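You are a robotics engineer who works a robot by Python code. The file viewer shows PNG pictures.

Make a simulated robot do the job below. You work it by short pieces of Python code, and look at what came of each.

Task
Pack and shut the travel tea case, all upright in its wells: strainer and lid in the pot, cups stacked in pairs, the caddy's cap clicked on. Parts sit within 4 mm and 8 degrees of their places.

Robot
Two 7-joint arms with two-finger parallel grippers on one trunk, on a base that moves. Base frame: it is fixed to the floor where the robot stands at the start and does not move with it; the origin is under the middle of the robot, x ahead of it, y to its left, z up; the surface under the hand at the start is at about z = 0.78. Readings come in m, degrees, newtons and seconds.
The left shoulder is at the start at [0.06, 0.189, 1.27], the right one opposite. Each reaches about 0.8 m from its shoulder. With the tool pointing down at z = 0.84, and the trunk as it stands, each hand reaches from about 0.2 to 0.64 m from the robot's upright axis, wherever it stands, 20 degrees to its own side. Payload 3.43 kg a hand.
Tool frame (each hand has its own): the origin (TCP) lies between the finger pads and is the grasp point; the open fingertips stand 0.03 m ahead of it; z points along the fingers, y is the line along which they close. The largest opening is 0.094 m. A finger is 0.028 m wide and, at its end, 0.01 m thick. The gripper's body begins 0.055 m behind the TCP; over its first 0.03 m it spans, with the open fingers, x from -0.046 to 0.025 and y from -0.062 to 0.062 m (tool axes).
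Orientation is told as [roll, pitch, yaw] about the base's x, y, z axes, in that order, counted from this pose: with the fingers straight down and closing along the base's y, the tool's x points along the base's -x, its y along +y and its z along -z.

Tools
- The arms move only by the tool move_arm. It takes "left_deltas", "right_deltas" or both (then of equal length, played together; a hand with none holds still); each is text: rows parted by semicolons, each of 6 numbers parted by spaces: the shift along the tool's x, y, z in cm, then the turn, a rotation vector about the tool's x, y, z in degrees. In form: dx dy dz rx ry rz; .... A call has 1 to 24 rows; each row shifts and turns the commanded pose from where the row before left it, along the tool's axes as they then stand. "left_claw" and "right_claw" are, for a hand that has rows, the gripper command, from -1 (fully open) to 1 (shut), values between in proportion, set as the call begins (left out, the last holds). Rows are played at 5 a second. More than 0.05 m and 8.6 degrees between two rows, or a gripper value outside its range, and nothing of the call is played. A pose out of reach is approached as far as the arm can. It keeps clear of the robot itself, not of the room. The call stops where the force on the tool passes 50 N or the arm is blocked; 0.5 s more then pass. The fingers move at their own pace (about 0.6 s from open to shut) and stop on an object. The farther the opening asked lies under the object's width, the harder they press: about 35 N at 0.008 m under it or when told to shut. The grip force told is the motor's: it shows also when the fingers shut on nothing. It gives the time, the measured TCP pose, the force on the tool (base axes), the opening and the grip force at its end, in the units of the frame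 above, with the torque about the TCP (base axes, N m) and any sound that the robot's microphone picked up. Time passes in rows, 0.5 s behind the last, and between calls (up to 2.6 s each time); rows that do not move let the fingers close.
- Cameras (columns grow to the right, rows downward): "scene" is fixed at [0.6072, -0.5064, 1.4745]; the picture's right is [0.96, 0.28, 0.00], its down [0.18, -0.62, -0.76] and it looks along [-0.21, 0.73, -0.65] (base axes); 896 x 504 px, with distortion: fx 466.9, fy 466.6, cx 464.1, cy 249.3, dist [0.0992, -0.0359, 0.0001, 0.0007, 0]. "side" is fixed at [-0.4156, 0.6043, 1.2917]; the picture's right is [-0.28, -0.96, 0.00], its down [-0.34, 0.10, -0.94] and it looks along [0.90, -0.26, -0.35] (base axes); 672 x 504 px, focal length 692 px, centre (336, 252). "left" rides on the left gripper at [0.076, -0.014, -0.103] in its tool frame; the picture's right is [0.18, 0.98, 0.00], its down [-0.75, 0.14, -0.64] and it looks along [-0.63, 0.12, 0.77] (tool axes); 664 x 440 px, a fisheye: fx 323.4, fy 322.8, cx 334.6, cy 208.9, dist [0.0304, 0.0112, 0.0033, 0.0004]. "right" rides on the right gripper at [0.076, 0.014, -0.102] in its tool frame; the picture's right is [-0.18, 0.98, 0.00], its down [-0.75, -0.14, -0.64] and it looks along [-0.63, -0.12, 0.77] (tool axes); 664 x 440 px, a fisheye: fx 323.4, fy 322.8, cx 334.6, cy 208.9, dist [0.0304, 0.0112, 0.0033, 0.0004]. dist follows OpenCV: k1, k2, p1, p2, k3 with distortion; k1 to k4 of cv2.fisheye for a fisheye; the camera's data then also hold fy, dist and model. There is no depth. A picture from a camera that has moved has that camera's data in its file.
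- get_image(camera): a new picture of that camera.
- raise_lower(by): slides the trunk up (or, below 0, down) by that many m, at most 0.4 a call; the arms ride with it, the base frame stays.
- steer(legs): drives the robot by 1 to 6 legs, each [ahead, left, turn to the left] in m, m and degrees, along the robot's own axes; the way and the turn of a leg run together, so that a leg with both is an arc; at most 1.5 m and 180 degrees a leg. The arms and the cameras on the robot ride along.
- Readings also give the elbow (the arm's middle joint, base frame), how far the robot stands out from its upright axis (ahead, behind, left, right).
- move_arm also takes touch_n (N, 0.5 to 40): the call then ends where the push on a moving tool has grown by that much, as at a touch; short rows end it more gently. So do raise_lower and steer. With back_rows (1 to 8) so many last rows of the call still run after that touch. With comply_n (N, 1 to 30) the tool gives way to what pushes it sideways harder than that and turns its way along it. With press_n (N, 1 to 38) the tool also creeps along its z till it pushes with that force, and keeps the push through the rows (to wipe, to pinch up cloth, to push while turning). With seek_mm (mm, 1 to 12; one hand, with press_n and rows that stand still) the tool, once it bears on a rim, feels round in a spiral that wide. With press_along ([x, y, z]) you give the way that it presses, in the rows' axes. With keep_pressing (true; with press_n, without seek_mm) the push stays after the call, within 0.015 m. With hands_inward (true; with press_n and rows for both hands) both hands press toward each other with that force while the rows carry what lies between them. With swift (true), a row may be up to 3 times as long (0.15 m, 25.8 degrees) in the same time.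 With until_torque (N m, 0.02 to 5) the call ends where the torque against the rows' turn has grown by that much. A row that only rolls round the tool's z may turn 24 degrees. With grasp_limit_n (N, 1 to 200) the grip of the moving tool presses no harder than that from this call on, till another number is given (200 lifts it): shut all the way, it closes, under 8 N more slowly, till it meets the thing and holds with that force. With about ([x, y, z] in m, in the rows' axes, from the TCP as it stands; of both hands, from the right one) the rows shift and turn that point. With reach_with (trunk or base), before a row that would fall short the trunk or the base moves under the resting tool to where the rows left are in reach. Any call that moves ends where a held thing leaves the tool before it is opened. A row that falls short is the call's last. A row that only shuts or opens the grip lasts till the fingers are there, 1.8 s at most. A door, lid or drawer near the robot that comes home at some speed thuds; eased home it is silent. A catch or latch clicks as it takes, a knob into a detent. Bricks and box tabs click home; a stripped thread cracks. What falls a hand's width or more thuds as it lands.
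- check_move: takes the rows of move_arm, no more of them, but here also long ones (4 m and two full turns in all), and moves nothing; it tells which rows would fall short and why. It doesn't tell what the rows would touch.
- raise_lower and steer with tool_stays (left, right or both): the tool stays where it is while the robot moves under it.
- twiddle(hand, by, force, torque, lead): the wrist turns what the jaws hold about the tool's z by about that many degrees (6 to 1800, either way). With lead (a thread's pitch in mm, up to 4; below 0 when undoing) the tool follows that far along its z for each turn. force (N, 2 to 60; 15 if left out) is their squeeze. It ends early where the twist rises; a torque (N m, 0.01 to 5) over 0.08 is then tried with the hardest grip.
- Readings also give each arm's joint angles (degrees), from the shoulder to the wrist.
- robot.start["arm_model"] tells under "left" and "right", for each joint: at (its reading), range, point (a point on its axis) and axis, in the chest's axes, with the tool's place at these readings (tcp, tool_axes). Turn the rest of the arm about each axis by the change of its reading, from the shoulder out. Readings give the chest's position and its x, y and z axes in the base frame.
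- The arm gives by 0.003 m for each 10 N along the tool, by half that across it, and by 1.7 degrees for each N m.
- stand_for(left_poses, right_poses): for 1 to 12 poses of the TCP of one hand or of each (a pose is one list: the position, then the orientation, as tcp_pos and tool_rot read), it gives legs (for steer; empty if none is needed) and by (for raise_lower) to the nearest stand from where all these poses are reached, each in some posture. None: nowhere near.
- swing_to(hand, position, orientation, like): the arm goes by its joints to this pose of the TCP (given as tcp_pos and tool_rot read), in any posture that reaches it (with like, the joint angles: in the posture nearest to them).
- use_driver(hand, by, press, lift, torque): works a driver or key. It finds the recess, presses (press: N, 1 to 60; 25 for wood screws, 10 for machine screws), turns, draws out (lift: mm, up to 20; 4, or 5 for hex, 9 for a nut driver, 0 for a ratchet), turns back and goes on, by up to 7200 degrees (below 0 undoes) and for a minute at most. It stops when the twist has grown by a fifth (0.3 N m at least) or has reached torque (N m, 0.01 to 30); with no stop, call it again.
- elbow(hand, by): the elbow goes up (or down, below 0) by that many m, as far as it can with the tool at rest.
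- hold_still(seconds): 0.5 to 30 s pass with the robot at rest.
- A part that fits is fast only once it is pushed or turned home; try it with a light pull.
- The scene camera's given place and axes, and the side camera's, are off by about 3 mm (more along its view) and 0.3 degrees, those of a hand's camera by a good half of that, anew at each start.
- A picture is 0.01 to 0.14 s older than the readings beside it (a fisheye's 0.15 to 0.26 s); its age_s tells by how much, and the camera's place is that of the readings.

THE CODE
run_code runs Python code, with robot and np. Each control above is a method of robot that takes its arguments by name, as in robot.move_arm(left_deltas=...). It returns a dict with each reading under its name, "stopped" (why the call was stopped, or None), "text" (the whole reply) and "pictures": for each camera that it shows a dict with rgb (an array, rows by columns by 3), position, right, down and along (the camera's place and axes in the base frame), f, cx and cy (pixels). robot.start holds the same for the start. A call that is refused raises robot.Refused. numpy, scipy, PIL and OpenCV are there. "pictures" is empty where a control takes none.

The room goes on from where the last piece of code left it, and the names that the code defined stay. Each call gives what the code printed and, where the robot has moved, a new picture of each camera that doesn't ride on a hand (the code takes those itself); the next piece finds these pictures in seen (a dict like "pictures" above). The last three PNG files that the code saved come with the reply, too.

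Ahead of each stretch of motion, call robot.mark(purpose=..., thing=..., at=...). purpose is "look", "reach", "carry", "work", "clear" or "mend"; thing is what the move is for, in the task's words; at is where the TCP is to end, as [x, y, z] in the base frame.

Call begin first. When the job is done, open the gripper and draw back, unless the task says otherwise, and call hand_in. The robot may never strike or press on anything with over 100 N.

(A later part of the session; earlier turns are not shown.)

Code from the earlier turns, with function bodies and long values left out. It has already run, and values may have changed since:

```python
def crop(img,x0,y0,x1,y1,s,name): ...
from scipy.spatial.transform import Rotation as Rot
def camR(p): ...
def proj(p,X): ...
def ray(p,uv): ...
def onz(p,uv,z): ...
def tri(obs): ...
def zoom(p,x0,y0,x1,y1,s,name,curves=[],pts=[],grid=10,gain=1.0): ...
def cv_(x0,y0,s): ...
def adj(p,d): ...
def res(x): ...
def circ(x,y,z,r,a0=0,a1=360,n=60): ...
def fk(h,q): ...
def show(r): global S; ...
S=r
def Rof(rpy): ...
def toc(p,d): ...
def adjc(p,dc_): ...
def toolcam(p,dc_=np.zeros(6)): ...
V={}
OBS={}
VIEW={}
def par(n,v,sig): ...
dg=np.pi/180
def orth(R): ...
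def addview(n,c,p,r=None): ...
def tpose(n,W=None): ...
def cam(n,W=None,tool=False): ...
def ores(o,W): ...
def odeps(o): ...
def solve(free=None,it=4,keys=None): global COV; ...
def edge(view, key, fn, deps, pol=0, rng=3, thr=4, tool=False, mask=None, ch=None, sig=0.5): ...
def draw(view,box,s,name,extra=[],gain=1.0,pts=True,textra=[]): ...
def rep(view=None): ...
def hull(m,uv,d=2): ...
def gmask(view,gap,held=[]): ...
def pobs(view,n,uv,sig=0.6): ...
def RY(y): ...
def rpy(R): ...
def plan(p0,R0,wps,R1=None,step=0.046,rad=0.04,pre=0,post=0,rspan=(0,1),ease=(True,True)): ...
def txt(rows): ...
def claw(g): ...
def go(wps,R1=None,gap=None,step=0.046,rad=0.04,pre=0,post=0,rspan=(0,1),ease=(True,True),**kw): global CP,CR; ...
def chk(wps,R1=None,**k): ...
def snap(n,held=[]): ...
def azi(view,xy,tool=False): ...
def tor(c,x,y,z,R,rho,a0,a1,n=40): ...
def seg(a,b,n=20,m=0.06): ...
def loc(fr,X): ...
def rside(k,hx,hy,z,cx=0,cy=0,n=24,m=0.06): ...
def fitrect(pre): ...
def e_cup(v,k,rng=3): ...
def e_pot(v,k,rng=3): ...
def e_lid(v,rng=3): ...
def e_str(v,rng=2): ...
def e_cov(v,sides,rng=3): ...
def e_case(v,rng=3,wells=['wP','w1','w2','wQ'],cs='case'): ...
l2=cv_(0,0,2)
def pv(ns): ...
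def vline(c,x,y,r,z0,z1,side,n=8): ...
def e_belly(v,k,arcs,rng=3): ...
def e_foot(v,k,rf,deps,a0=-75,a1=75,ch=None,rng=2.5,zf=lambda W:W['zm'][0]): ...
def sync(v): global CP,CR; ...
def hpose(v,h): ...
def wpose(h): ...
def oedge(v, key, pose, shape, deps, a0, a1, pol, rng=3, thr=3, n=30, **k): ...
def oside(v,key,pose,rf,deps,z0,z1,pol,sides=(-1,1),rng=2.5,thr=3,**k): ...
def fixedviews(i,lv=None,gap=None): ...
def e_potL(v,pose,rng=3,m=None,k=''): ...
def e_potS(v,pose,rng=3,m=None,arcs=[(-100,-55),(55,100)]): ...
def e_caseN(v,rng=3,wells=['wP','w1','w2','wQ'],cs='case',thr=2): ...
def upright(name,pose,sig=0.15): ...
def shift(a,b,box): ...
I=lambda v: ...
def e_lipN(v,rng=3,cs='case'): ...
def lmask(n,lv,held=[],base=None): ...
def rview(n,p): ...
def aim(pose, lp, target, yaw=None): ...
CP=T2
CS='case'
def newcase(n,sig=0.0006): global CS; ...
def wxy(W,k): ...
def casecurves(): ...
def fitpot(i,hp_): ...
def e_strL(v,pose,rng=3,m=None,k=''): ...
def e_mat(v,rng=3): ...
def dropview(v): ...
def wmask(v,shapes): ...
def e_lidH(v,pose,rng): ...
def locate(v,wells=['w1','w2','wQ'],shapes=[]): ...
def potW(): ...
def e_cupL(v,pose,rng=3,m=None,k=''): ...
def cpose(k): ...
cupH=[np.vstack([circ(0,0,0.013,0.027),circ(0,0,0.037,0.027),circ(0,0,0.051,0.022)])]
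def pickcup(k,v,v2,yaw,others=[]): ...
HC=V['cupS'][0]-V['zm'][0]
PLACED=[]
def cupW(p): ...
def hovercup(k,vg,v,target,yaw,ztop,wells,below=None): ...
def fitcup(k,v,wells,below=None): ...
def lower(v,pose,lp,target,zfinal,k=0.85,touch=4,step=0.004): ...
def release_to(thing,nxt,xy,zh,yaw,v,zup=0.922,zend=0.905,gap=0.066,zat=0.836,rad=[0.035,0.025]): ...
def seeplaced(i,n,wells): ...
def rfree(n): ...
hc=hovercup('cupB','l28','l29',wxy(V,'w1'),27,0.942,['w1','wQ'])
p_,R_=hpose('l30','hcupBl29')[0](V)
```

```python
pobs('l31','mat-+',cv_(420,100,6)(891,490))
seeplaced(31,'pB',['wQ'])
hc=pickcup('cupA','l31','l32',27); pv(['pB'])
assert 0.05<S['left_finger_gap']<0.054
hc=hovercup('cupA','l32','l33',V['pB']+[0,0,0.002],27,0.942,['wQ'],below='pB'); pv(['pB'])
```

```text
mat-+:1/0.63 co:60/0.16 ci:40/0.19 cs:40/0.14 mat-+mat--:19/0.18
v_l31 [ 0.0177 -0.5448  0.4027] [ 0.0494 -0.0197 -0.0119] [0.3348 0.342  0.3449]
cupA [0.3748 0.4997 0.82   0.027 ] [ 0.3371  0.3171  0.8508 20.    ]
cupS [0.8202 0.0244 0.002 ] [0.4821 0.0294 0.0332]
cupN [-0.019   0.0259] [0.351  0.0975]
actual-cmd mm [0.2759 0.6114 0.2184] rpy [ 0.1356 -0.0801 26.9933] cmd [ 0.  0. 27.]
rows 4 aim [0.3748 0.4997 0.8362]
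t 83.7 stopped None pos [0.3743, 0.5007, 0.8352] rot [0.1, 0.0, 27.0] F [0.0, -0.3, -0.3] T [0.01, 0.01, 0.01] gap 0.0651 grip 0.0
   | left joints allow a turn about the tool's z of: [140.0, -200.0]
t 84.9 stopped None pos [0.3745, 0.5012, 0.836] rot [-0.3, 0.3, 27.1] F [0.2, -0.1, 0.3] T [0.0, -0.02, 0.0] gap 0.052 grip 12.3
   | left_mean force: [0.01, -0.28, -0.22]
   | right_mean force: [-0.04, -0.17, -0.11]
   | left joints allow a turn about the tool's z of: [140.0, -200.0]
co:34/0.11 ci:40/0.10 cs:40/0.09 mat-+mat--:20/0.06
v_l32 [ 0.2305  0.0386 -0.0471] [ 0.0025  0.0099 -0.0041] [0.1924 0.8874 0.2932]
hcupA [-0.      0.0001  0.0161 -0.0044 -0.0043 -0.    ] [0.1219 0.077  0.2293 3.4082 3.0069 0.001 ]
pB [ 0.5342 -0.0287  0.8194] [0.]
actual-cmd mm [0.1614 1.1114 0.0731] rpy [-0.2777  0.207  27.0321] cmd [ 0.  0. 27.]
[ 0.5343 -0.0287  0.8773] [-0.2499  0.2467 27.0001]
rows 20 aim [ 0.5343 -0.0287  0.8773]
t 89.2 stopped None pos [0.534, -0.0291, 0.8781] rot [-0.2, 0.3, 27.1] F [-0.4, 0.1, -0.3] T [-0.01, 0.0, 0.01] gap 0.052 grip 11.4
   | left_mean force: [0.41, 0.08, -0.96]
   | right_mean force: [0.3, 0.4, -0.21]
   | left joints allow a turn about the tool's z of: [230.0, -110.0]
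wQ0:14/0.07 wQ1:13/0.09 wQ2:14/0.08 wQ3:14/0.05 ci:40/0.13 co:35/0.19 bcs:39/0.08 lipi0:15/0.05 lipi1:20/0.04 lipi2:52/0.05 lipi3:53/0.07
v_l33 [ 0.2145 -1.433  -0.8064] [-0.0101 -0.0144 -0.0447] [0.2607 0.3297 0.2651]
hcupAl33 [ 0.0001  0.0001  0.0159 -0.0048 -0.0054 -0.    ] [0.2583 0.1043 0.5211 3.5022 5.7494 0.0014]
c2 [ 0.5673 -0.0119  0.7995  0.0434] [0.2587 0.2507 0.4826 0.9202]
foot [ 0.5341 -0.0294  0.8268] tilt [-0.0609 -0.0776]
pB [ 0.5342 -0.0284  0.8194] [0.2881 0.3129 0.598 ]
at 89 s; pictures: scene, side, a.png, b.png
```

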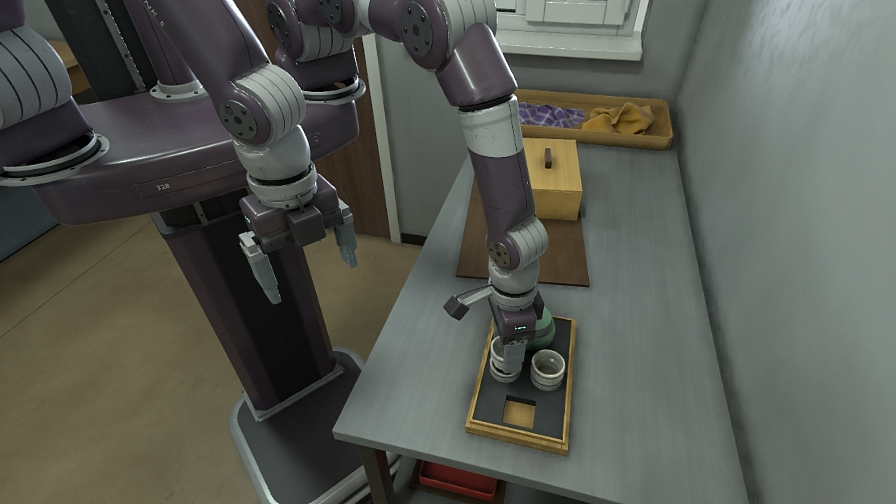

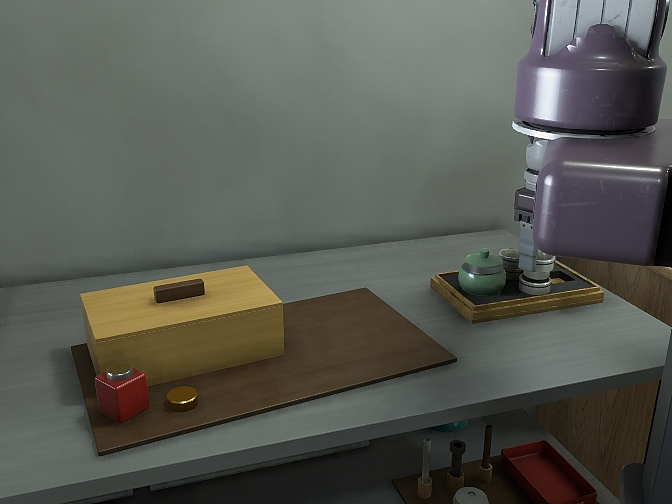

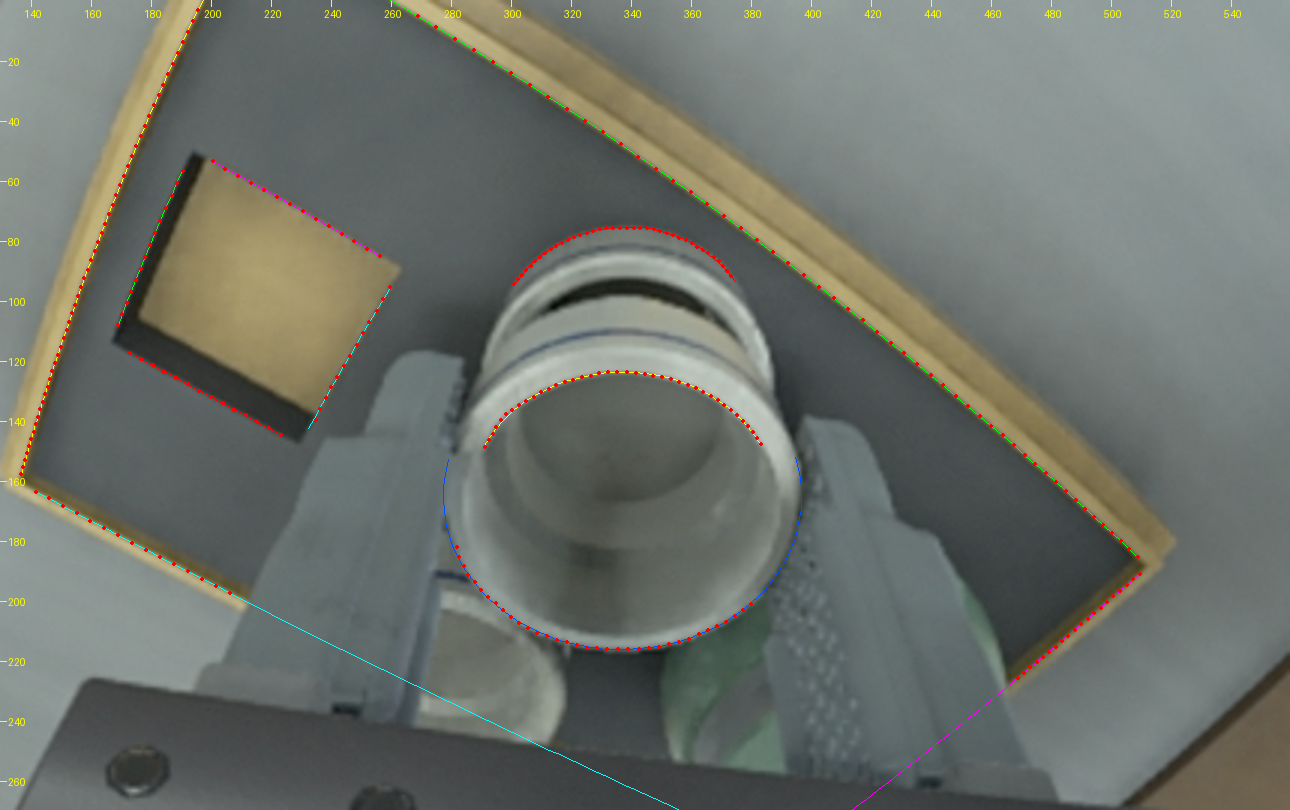

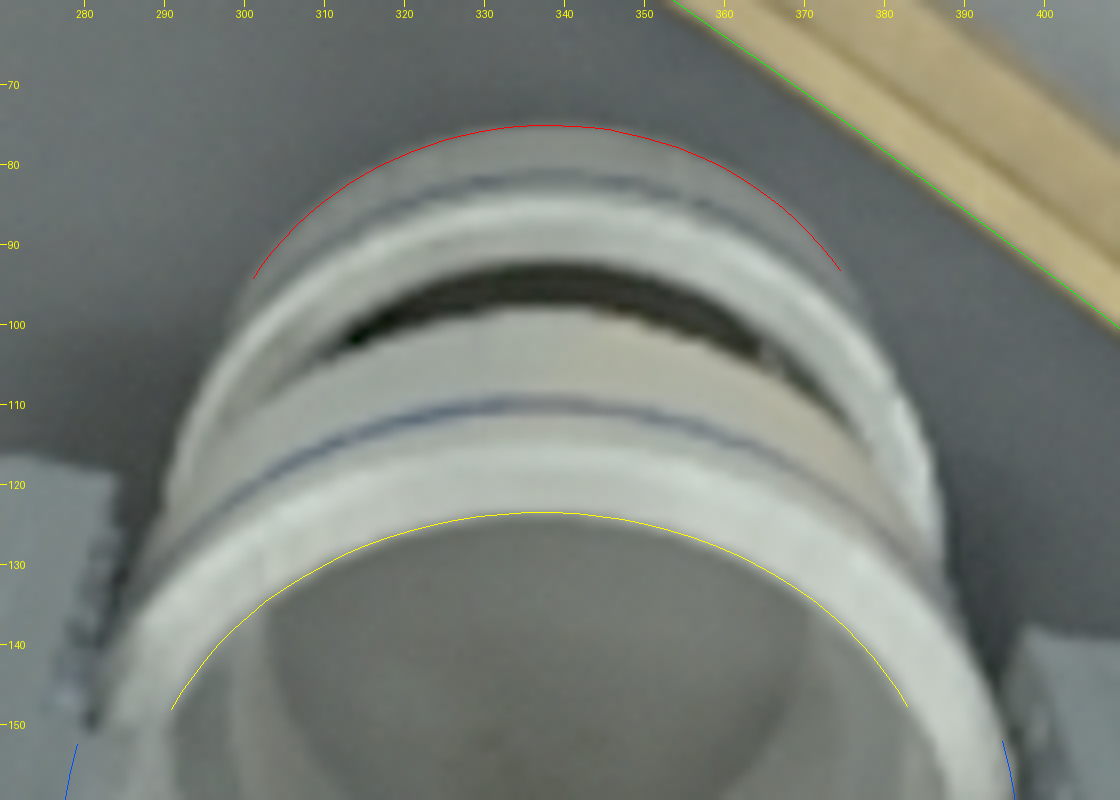

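```python
r=lower('l33',hc,[0,0,-HC],V['pB'],V['pB'][2]-0.0135,k=1.0)
snap('l34',cupH); locate('l34',['wQ'],[cupW(V[n]) for n in PLACED]); p_,R_=hpose('l34','hcupAl33')[0](V); print('rim',p_,'foot',p_+R_@[0,0,-HC],V['pB']); pA=p_.copy()
fixedviews(34,'l34')
zoom(cam('l34'),250,60,430,230,5,'a.png',gain=1.5)
# caddy model: frame at the middle of its shoulder; half width, height, edge rounding
par('cadS',[0.0225,0.050,0.002],[.002,.002,.001])
RED=[1,-.6,-.4]
def boxedges(v,key,pose,sname,rng=3,m=None,thr=3,bottom=True):
    f,pd=pose; p_,R_=f(V); c=R_.T@(cam(v)['position']-p_); h,H,rho=V[sname]
    N=[np.array(n,float) for n in[(1,0,0),(0,1,0),(-1,0,0),(0,-1,0),(0,0,1),(0,0,-1)]]; off=[h,h,h,h,0,H]
    vis=[c@n>o for n,o in zip(N,off)]
    for i in range(6):
        for j in range(6):
            if vis[i] and not vis[j] and abs(N[i]@N[j])<.5 and (bottom or j!=5):
                def fn(W,i=i,j=j):
                    h,H,rho=W[sname]; ex=np.array([h-rho,h-rho,H/2-rho]); t=np.cross(N[i],N[j]); mid=(N[i]+N[j])*ex-[0,0,H/2]
                    X=seg(mid-t*ex,mid+t*ex,20,.06); nn=np.cross(t,c-mid); nn/=np.linalg.norm(nn); nn*=np.sign(nn@(N[i]+N[j]))
                    p2,R2=f(W); return (X+rho*nn)@R2.T+p2
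                edge(v,key+'%d%d'%(i,j),fn,pd+[sname],-1,rng,thr,ch=RED,mask=m)
cadp=((lambda W:(W['cad'][:3],Rot.from_euler('z',W['cad'][3]).as_matrix())),['cad'])
OBS['cadz']={'raw':lambda W:(W['cad'][2]-W['cadS'][1]-W['zm'][0])/0.0003,'deps':['cad','cadS','zm']}
for rng in(4,2.5):
    for v in['sc0','sd0','l0','l27','l28','l31','l32']: boxedges(v,'cad',cadp,'cadS',rng)
    solve(['cad','cadS'],3)
pv(['cad','cadS','wQ']); print(np.degrees(V['cad'][3])); rep('l31'); rep('sd0')
draw('l32',(450,170,600,300),7,'b.png',gain=1.5); draw('sd0',(85,350,165,430),12,'c.png',gain=1.3)
```

```text
actual-cmd mm [-0.0532 -0.7808 -0.7764] rpy [-0.2346  0.2207 27.0025] cmd [-0.2499  0.2467 27.0001]
corr mm [0.0485 1.0643]
rows 10 aim [ 0.5343 -0.0284  0.8557]
t 91.3 stopped None pos [0.5344, -0.0269, 0.8556] rot [-0.3, 0.3, 27.1] F [0.0, 0.0, 0.3] T [0.0, 0.0, 0.0] gap 0.052 grip 11.4
   | left_mean force: [-0.02, -0.02, 0.54]
   | right_mean force: [0.22, 0.37, -0.23]
   | left joints allow a turn about the tool's z of: [230.0, -110.0]
rim [ 0.5343 -0.0283  0.8394] foot [ 0.5344 -0.0283  0.8055] [ 0.5342 -0.0284  0.8194]
cad [0.3747 0.6495 0.8369 0.6336] [0.0717 0.0824 0.2033 4.9747]
cadS [0.0222 0.05   0.0021] [0.148  0.3364 0.5217]
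wQ [ 0.0001 -0.0849  0.0238] [0.]
36.30425770729789
mat-+:1/0.63 co:60/0.16 ci:40/0.18 cs:40/0.14 mat-+mat--:19/0.18 cad21:20/0.21 cad25:19/0.26 cad41:10/0.57
mat--:1/0.44 mat+-:1/0.51 mat-+:1/0.54 cov--:1/0.40 cov+-:1/0.38 cov++:1/0.05 cov-+:1/0.24 cadb--:1/0.04 cadb-+:1/0.22 cadt--:1/0.15 cadt-+:1/0.20 cadt++:1/0.01 lip-+:1/0.34 lip++:1/0.16 lip+-:1/0.07 lip--:1/0.07 bot--:1/0.21 bot-+:1/0.19 sq++:1/0.17 sq+-:1/0.17 sq--:1/0.29 sq-+:1/0.06 cupA:1/0.20 cupB:1/0.14 cupC:1/0.32 cupD:1/0.17 pot:1/0.28 str:1/0.11 lid:1/0.17 knob:1/0.54 cap:1/0.26 neck:1/0.15 handle:1/0.18 cupAo:40/0.10 cupAi:40/0.07 cupBo:40/0.10 cupBi:40/0.08 cupCo:40/0.09 cupCi:40/0.08 cupDo:40/0.11 cupDi:38/0.14 lide:60/0.11 potm:60/0.21 stre:58/0.13 covt0:24/0.04 covt1:24/0.06 covt2:24/0.15 covt3:24/0.06 lipf0:39/0.22 wQ0:14/0.10 lipi1:39/0.17 wQ1:6/0.20 lipi2:40/0.12 wQ2:7/0.06 lipf3:37/0.21 wQ3:14/0.07 wPn:24/0.18 wPf:30/0.17 wPb:16/0.11 w1n:9/0.36 w1f:30/0.07 w1b:14/0.15 w2n:15/0.52 w2f:30/0.09 w2b:12/0.40 potb0:21/0.44 potb1:24/0.19 potft:24/0.25 cupAft:24/0.17 cupBft:24/0.36 cupCft:24/0.16 cupDft:21/0.52 cad10:20/0.29 cad15:20/0.35 cad23:20/0.10 cad25:20/0.15 cad40:6/0.37 cad43:12/0.09
at 91 s; pictures: scene, side, a.png, b.png, c.png
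```

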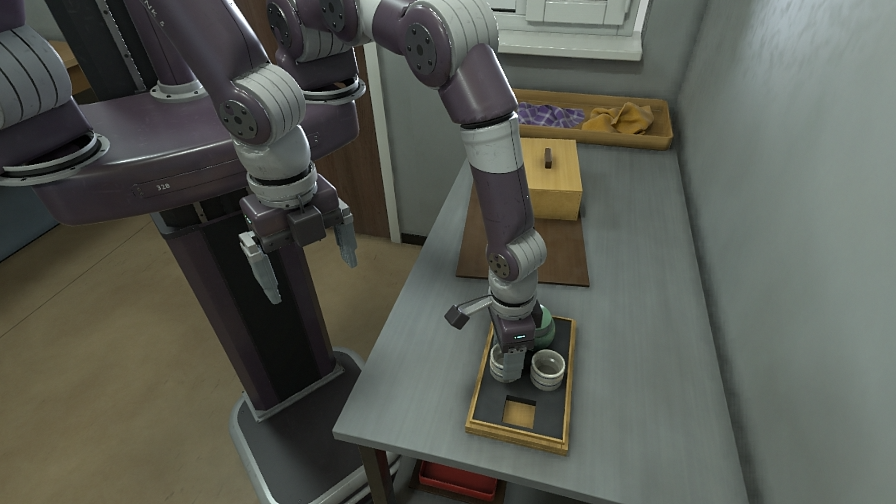

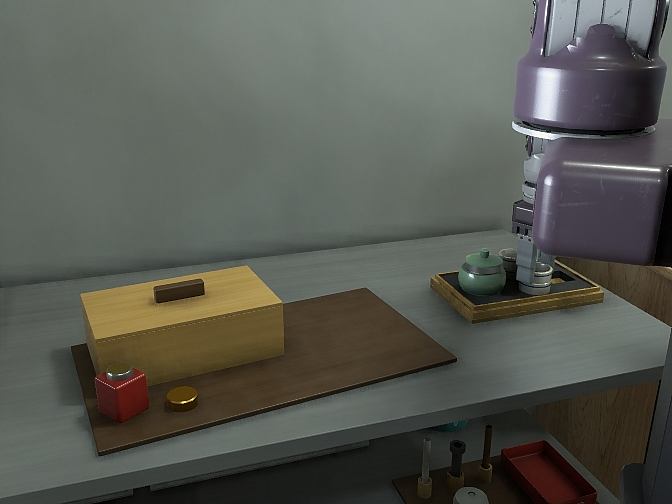

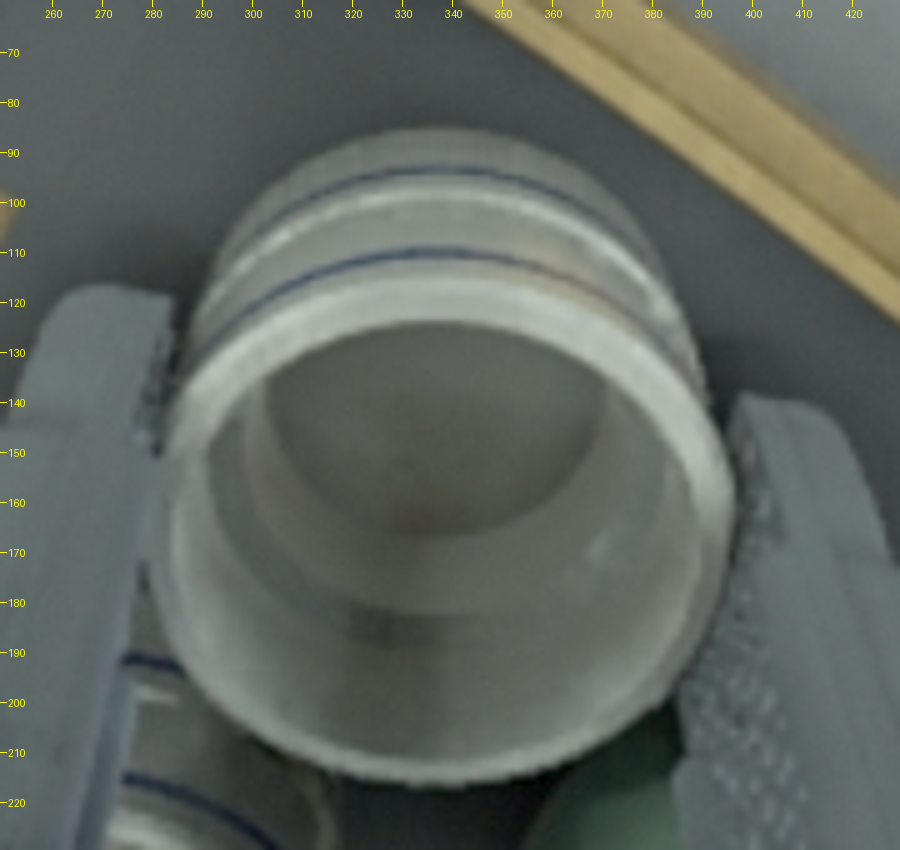

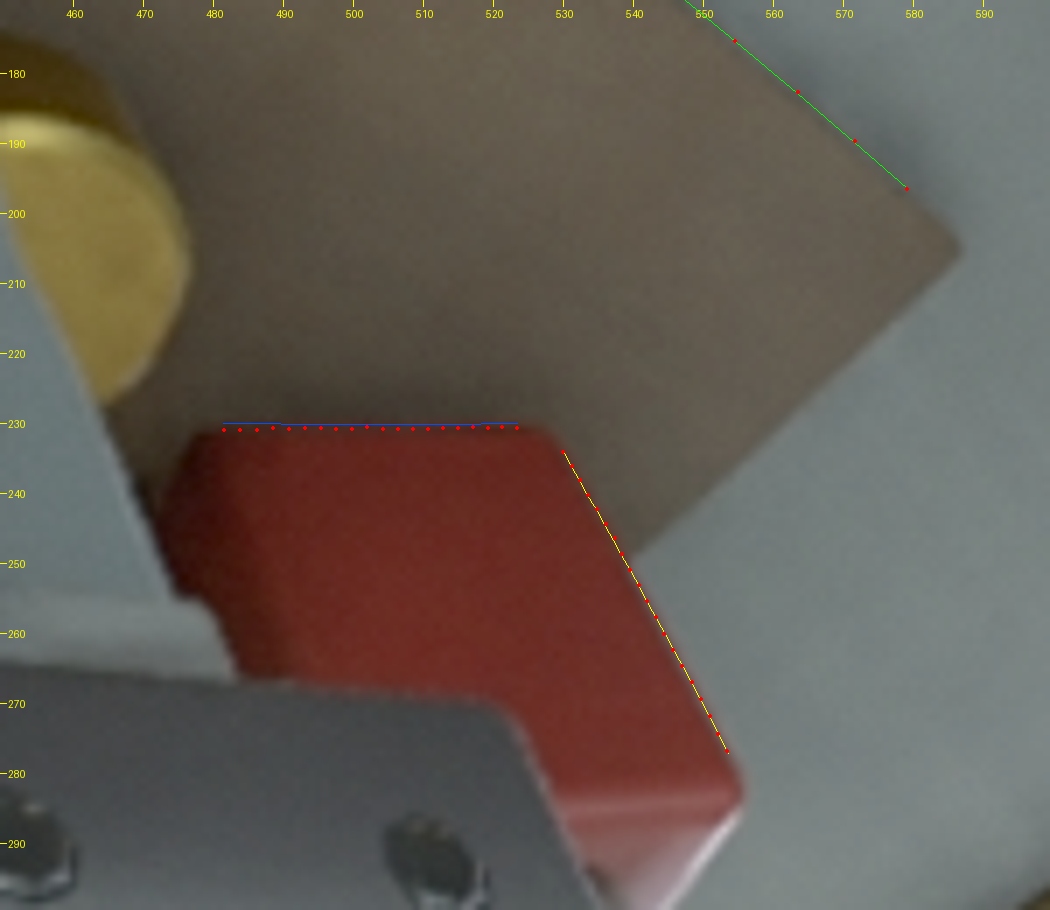

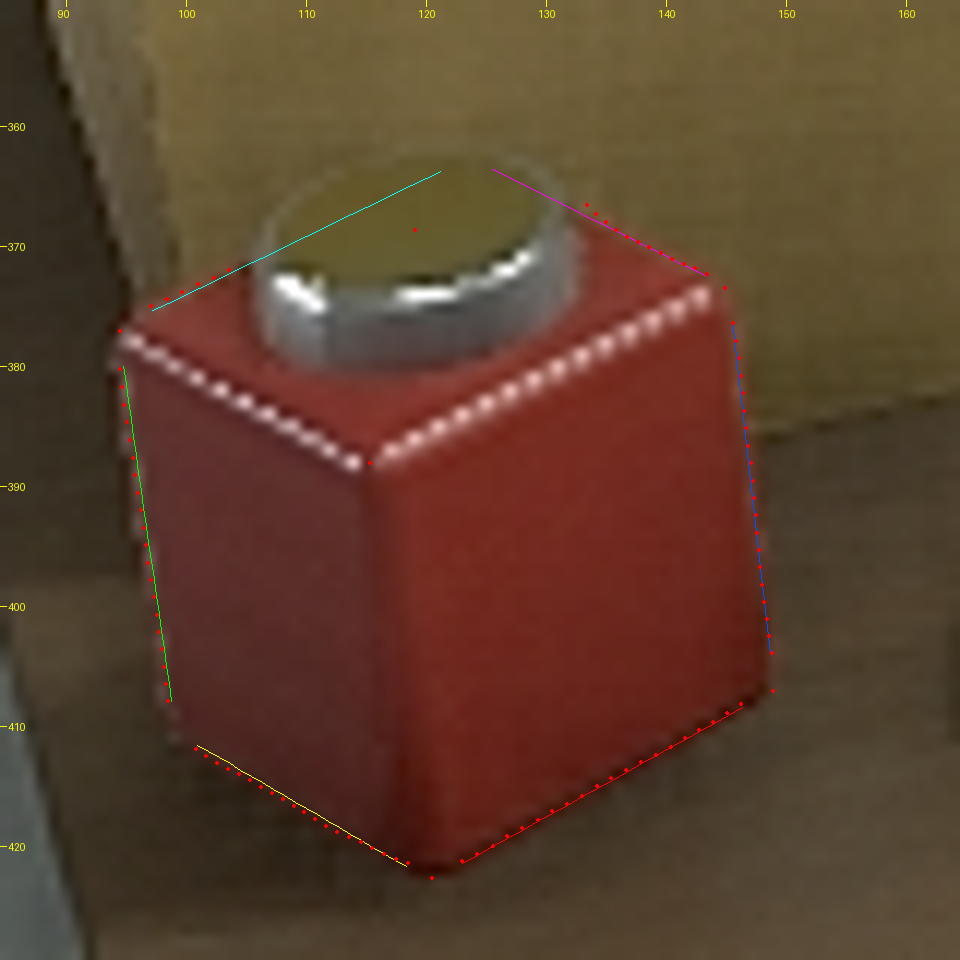

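```python
par('pA',pA,.003); PLACED.append('pA'); sync('l34')
par('capS',[0.0178,0.0017],[.002,.0005])
capp=((lambda W:(W['cap'][:3],np.eye(3))),['cap'])
GOLD=[.5,.6,-1.1]
for rng in(4,2.5):
    for v in['l0','l27','l28','l31','l32','sd0']:
        oedge(v,'capo',capp,lambda W:(-W['capS'][1],*W['capS']),['capS'],85,275,-1,rng,3,n=40,ch=GOLD)
        oedge(v,'capb',capp,lambda W:(W['zm'][0]-W['cap'][2],W['capS'].sum(),0),['capS','zm'],-70,70,-1,rng,2,n=30,ch=GOLD)
    solve(['cap','capS'],3)
pv(['cap','capS','zm'])
release_to('cup',"caddy's cap",V['cap'][:2],0.848,36.3,35,zup=0.926,zend=0.92,gap=0.063,zat=0.82,rad=[0.035,0.035])
zoom(cam('l35'),0,0,664,300,2,'a.png',[circ(*V['cap']),circ(*V['neck'])],grid=20)
zoom(cam('l35'),280,70,520,280,5,'b.png',gain=1.4)
```

```text
actual-cmd mm [ 0.1834  0.0872 -0.3661] rpy [-0.2405  0.2159 26.9858] cmd [-0.2346  0.2207 27.0025]
cap [0.3693 0.5779 0.8003 0.0198] [ 0.1002  0.1219  0.2679 20.    ]
capS [0.0175 0.0014] [0.4111 0.4293]
zm [0.7863] [0.]
t 92.1 stopped None pos [0.5346, -0.0272, 0.8555] rot [-0.2, 0.4, 27.1] F [0.2, -1.0, -0.1] T [-0.03, -0.01, 0.01] gap 0.0632 grip 0.0
   | left_mean force: [0.31, 0.06, 0.09]
   | right_mean force: [-0.09, 0.15, 0.01]
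   | left joints allow a turn about the tool's z of: [230.0, -110.0]
rows 21 aim [0.3693 0.5779 0.848 ]
t 96.3 stopped None pos [0.3685, 0.5787, 0.849] rot [-0.1, 0.1, 36.1] F [-0.9, -0.2, -0.1] T [0.03, 0.0, -0.02] gap 0.0632 grip 0.1
   | left_mean force: [0.13, 0.55, -0.59]
   | right_mean force: [0.14, 0.23, -0.03]
   | left joints allow a turn about the tool's z of: [140.0, -190.0]
at 96 s; pictures: scene, side, a.png, b.png
```

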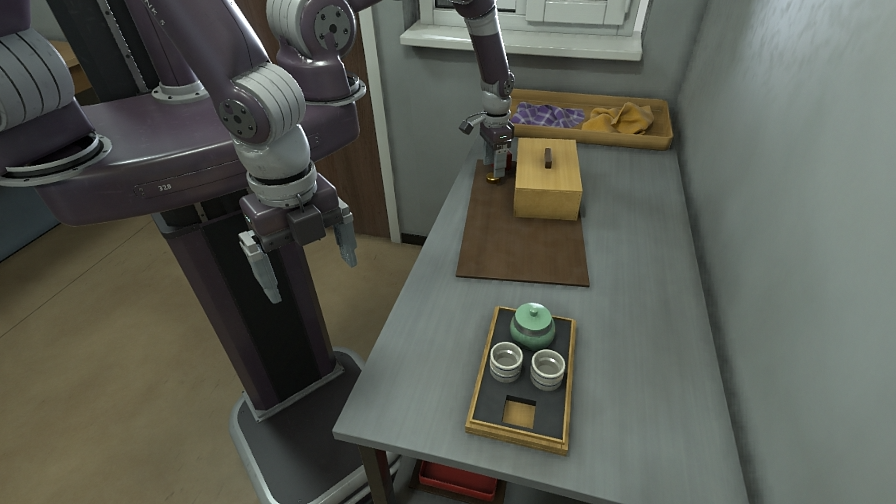

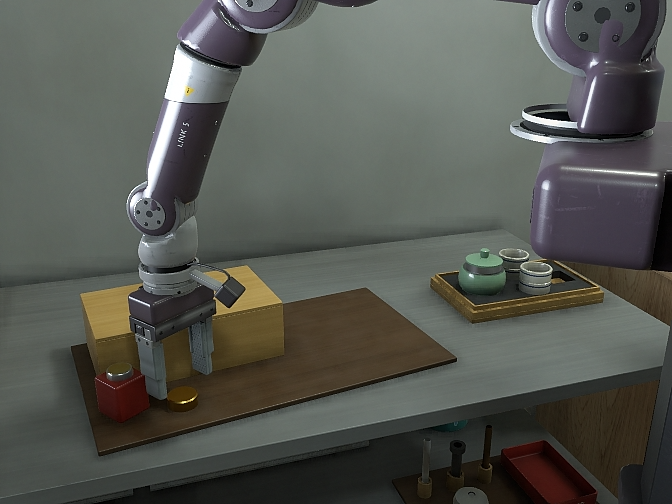

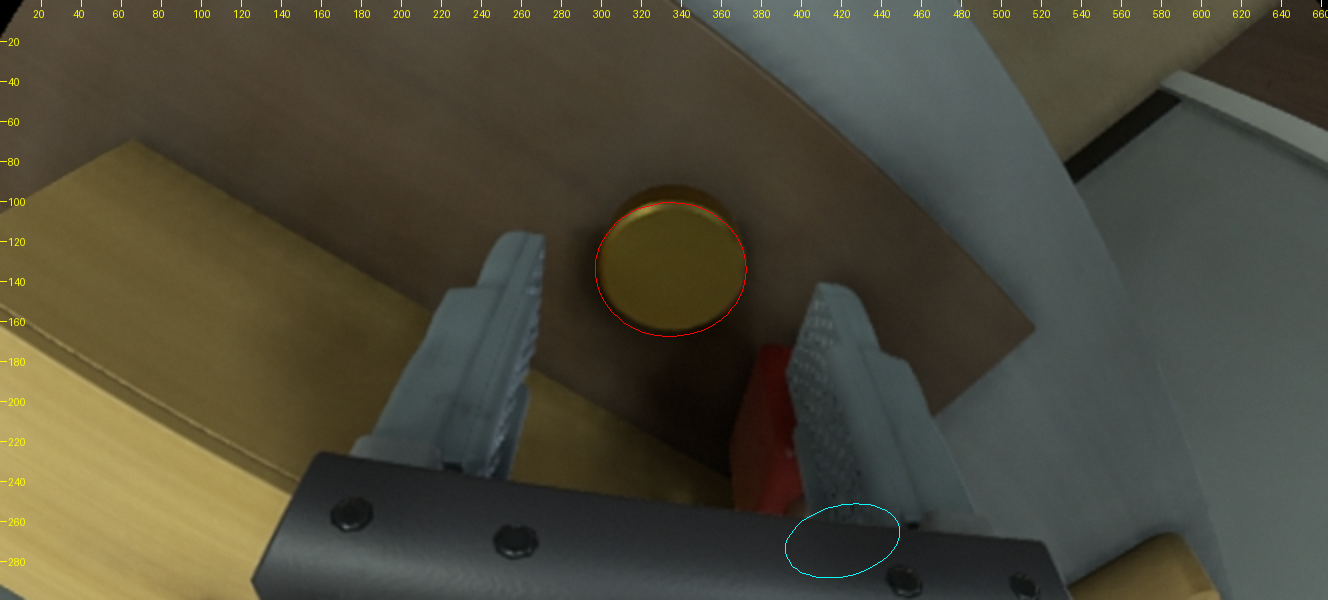

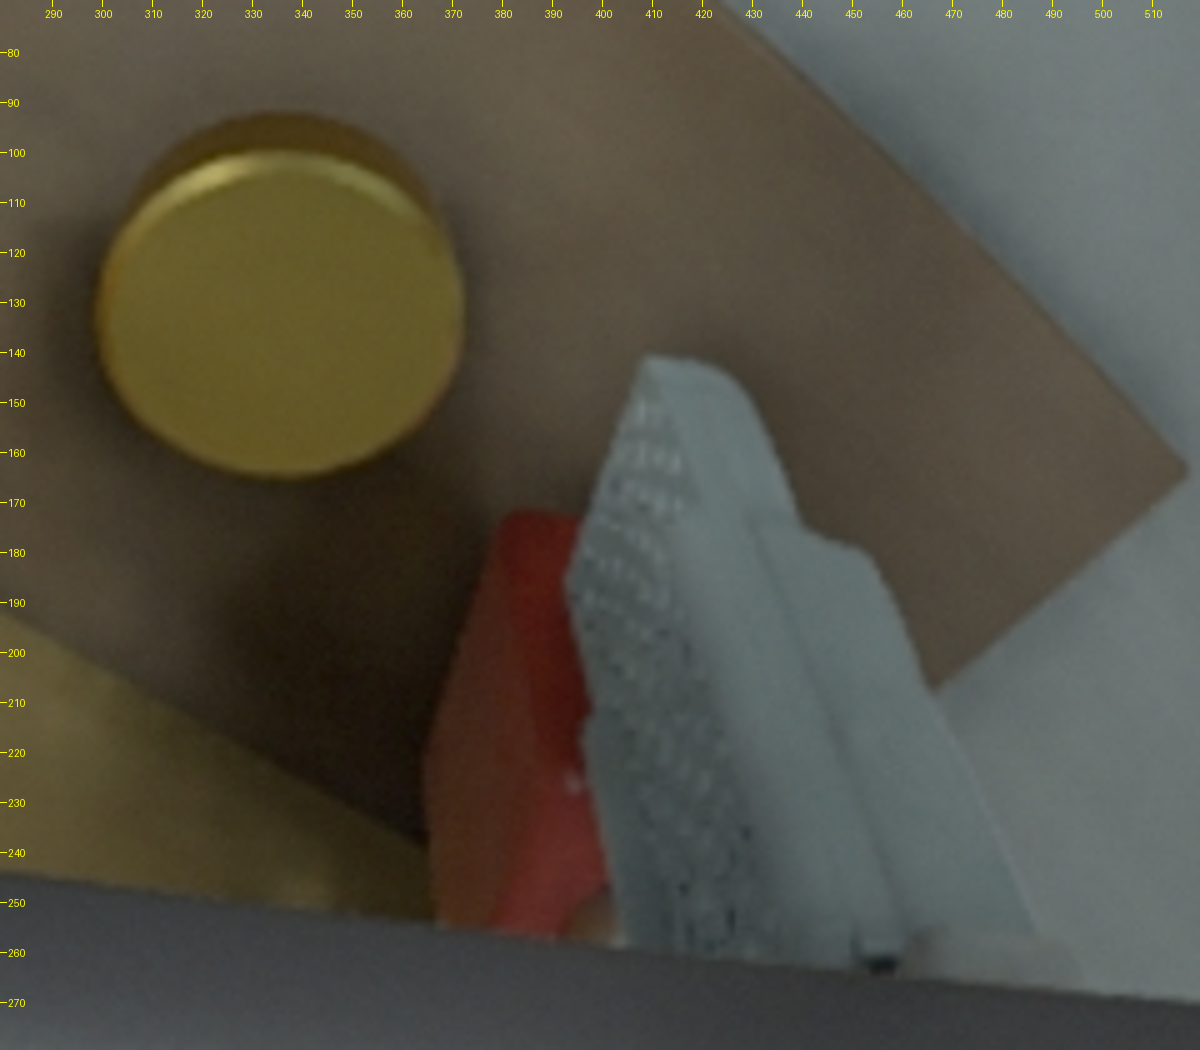

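```python
pobs('l35','mat-+',cv_(280,70,5)(1190,469))
def e_cap(v,pose,rng,m=None):
    oedge(v,'capo',pose,lambda W:(-W['capS'][1],*W['capS']),['capS'],85,275,-1,rng,3,n=40,ch=GOLD,mask=m)
    oedge(v,'capb',pose,lambda W:(W['zm'][0]-W['cap'][2],W['capS'].sum(),0),['capS','zm','cap'],-60,60,-1,rng,2,n=30,ch=GOLD,mask=m)
for rng in(4,2.5):
    e_cap('l35',capp,rng); e_mat('l35',rng); e_cov('l35',[],rng); boxedges('l35','cad',cadp,'cadS',rng)
    for v in['l35','l31','l32']: edge(v,'covt2',lambda W:loc(W['cov'],rside(2,*W['covS'],0,n=50,m=.01)),['cov','covS'],-1,rng,4)
    solve(it=1)
rep('l35'); pv(['v_l35','cap','capS','cad','cadS','cov','covS','zm']); sync('l35')
r=go([[*(CP[:2]+0.8*(V['cap'][:2]-CP[:2])),V['zm'][0]+0.0338]],RY(36.3),gap=0.052,step=0.014)
show(robot.move_arm(left_deltas='0 0 0 0 0 0',left_claw=1,grasp_limit_n=200))
capH=[np.vstack([circ(0,0,0.019,0.0195),circ(0,0,0.034,0.0195)])]
snap('l36',capH); fixedviews(36,'l36')
zoom(cam('l36'),270,90,410,220,7,'a.png',gain=1.4); zoom(cam('sd36'),140,350,230,430,10,'b.png',gain=1.4)
```

```text
mat-+:1/0.21 capo:40/0.30 capb:27/0.29 mat-+mat--:12/0.13 cad30:13/0.26 cad35:20/0.18 covt2:11/0.05
v_l35 [-0.044  -0.3834  1.342 ] [-0.0172  0.0118  0.0704] [0.3357 0.3586 0.2961]
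cap [0.3693 0.5779 0.8002 0.0198] [ 0.3508  0.3379  0.5462 20.    ]
capS [0.0175 0.0016] [0.4047 0.4315]
cad [0.3745 0.6496 0.8371 0.6335] [0.39   0.382  0.5241 4.008 ]
cadS [0.0222 0.0502 0.0019] [0.1424 0.346  0.5265]
cov [0.5104 0.5642 0.87   0.1692] [0.3676 0.3185 0.4838 1.2537]
covS [0.0769 0.1268] [0.1224 0.1538]
zm [0.7863] [0.4954]
actual-cmd mm [-0.6498  0.2735  2.1093] rpy [-0.1157  0.0836 36.1488] cmd [ 0.   0.  36.3]
rows 4 aim [0.3692 0.578  0.8201]
t 97.5 stopped None pos [0.3692, 0.5792, 0.8193] rot [0.2, -0.3, 36.5] F [0.6, 0.1, 0.0] T [-0.02, 0.02, -0.04] gap 0.0519 grip 0.1
   | left joints allow a turn about the tool's z of: [140.0, -190.0]
t 98.5 stopped None pos [0.3689, 0.5787, 0.819] rot [0.1, -0.1, 36.5] F [1.0, -0.1, 0.9] T [0.0, -0.01, -0.03] gap 0.038 grip 35.1
   | left_mean force: [0.03, 0.07, 0.03]
   | right_mean force: [0.02, -0.25, -0.16]
   | left joints allow a turn about the tool's z of: [140.0, -190.0]
at 99 s; pictures: scene, side, a.png, b.png
```

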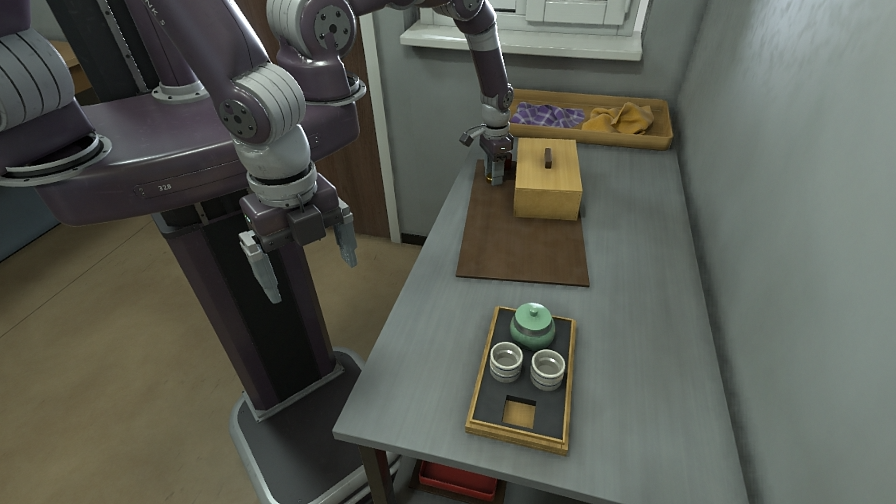

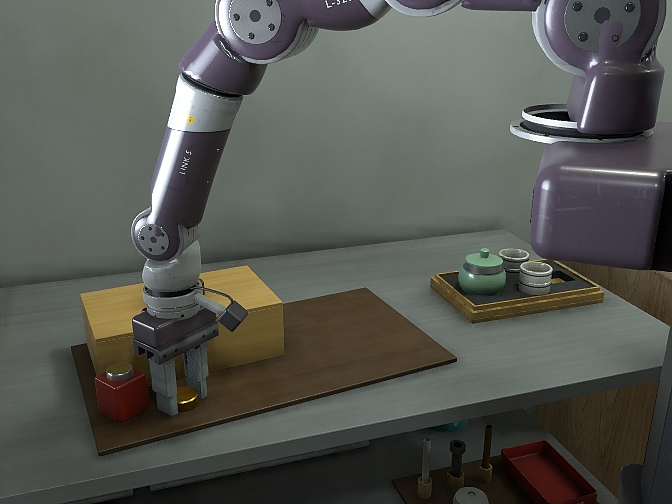

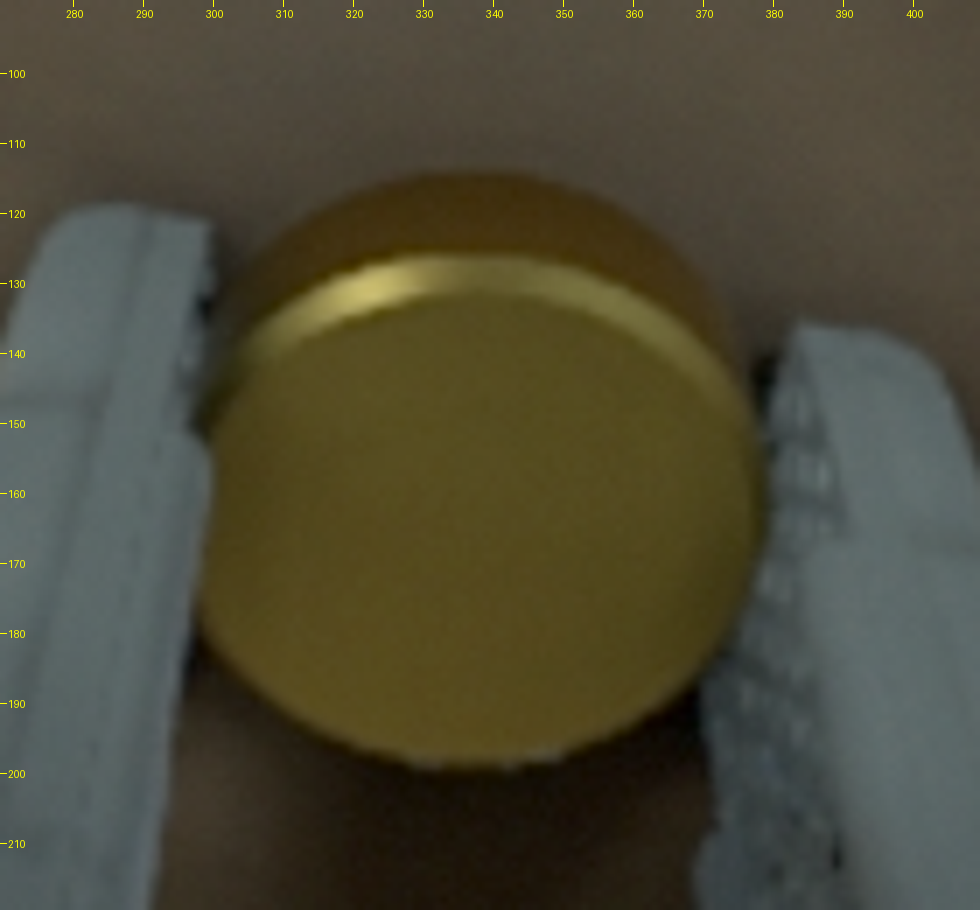

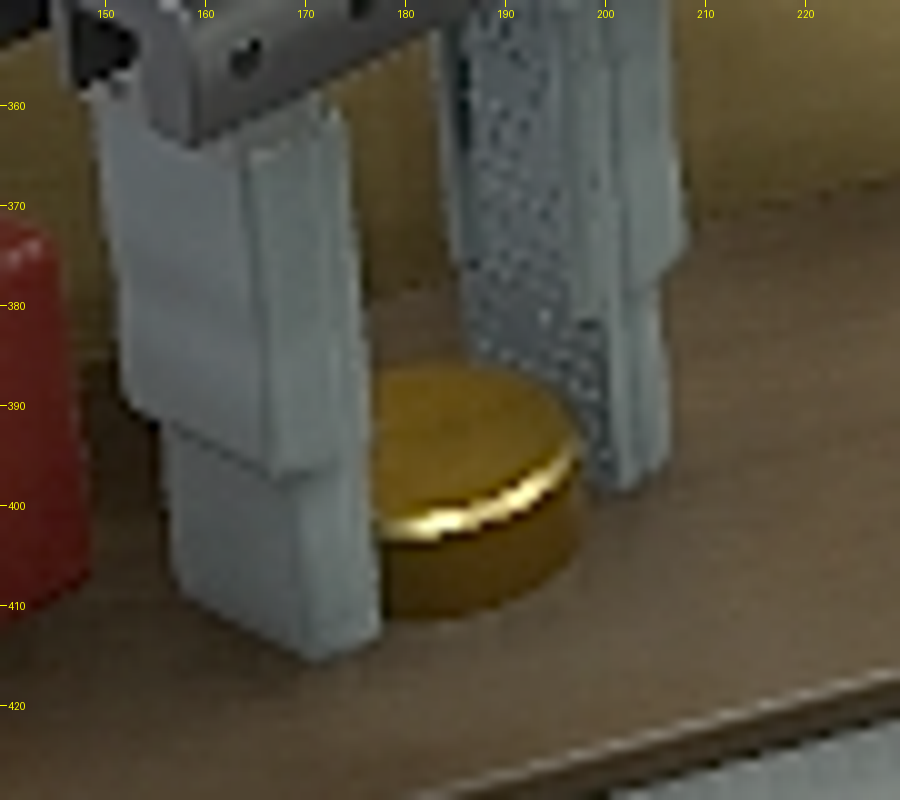

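```python
par('hcap',[0,0,0.019,0,0,0],[.003,.0003,.003,2*dg,2*dg,1e-6]); hk=hpose('l36','hcap'); upright('up36',hk,0.2)
OBS['capz']={'raw':lambda W:(hpose('l36','hcap')[0](W)[0][2]-W['cap'][2])/0.0002,'deps':['v_l36','hcap','cap']}
def e_covn(v,rng,sides=[2]):
    for k in sides: edge(v,'covt%d'%k,lambda W,k=k:loc(W['cov'],rside(k,*W['covS'],0,n=50,m=.01)),['cov','covS'],-1,rng,4)
for rng in(4,2.5):
    e_cap('l36',hk,rng,VIEW['l36']['fmask']); e_mat('l36',rng); boxedges('l36','cad',cadp,'cadS',rng); e_covn('l36',rng)
    solve(['v_l36','hcap'],2)
rep('l36'); pv(['v_l36','hcap']); sync('l36')
HK=V['cap'][2]-V['zm'][0]
T,Rn=aim(hk,[0,0,-HK],V['cad'][:3]+[0,0,0.0155]); print(T,rpy(Rn))
robot.mark(purpose='carry',thing="caddy's cap",at=[float(T[0]),float(T[1]),float(T[2]-0.015)])
r=go([[CP[0],CP[1],0.905],[T[0],T[1],0.908],T],Rn,rad=[0.028,0.018],step=0.03,post=2)
snap('l37',capH); fixedviews(37,'l37')
zoom(cam('l37'),0,0,664,300,2,'a.png',grid=20); zoom(cam('l37'),270,60,410,220,7,'b.png',gain=1.4); zoom(cam('sd37'),75,320,170,430,10,'c.png',gain=1.4)
```

```text
capo:23/0.12 capb:28/0.25 mat-+mat--:12/0.06 cad21:17/0.07 covt2:8/0.06
v_l36 [ 0.4384 -1.3791 -0.5096] [-0.0649 -0.0081 -0.0011] [0.0837 0.3215 0.1604]
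hcap [ 0.0004 -0.      0.0181  0.0012  0.0011 -0.    ] [0.1411 0.1086 0.209  3.7405 3.7852 0.001 ]
actual-cmd mm [ 0.0337 -0.7545 -1.6182] rpy [ 0.076  -0.1016 36.5468] cmd [ 0.   0.  36.3]
[0.3748 0.6498 0.8846] [ 0.0699 -0.0637 36.5468]
rows 10 aim [0.3748 0.6498 0.8846]
t 100.6 stopped None pos [0.375, 0.6507, 0.8864] rot [0.1, -0.1, 36.5] F [-0.3, 0.1, -0.2] T [0.06, 0.01, -0.02] gap 0.038 grip 35.1
   | left_mean force: [-0.27, 0.11, -0.24]
   | right_mean force: [-0.29, 0.08, -0.1]
   | left joints allow a turn about the tool's z of: [140.0, -200.0]
at 101 s; pictures: scene, side, a.png, b.png, c.png
```

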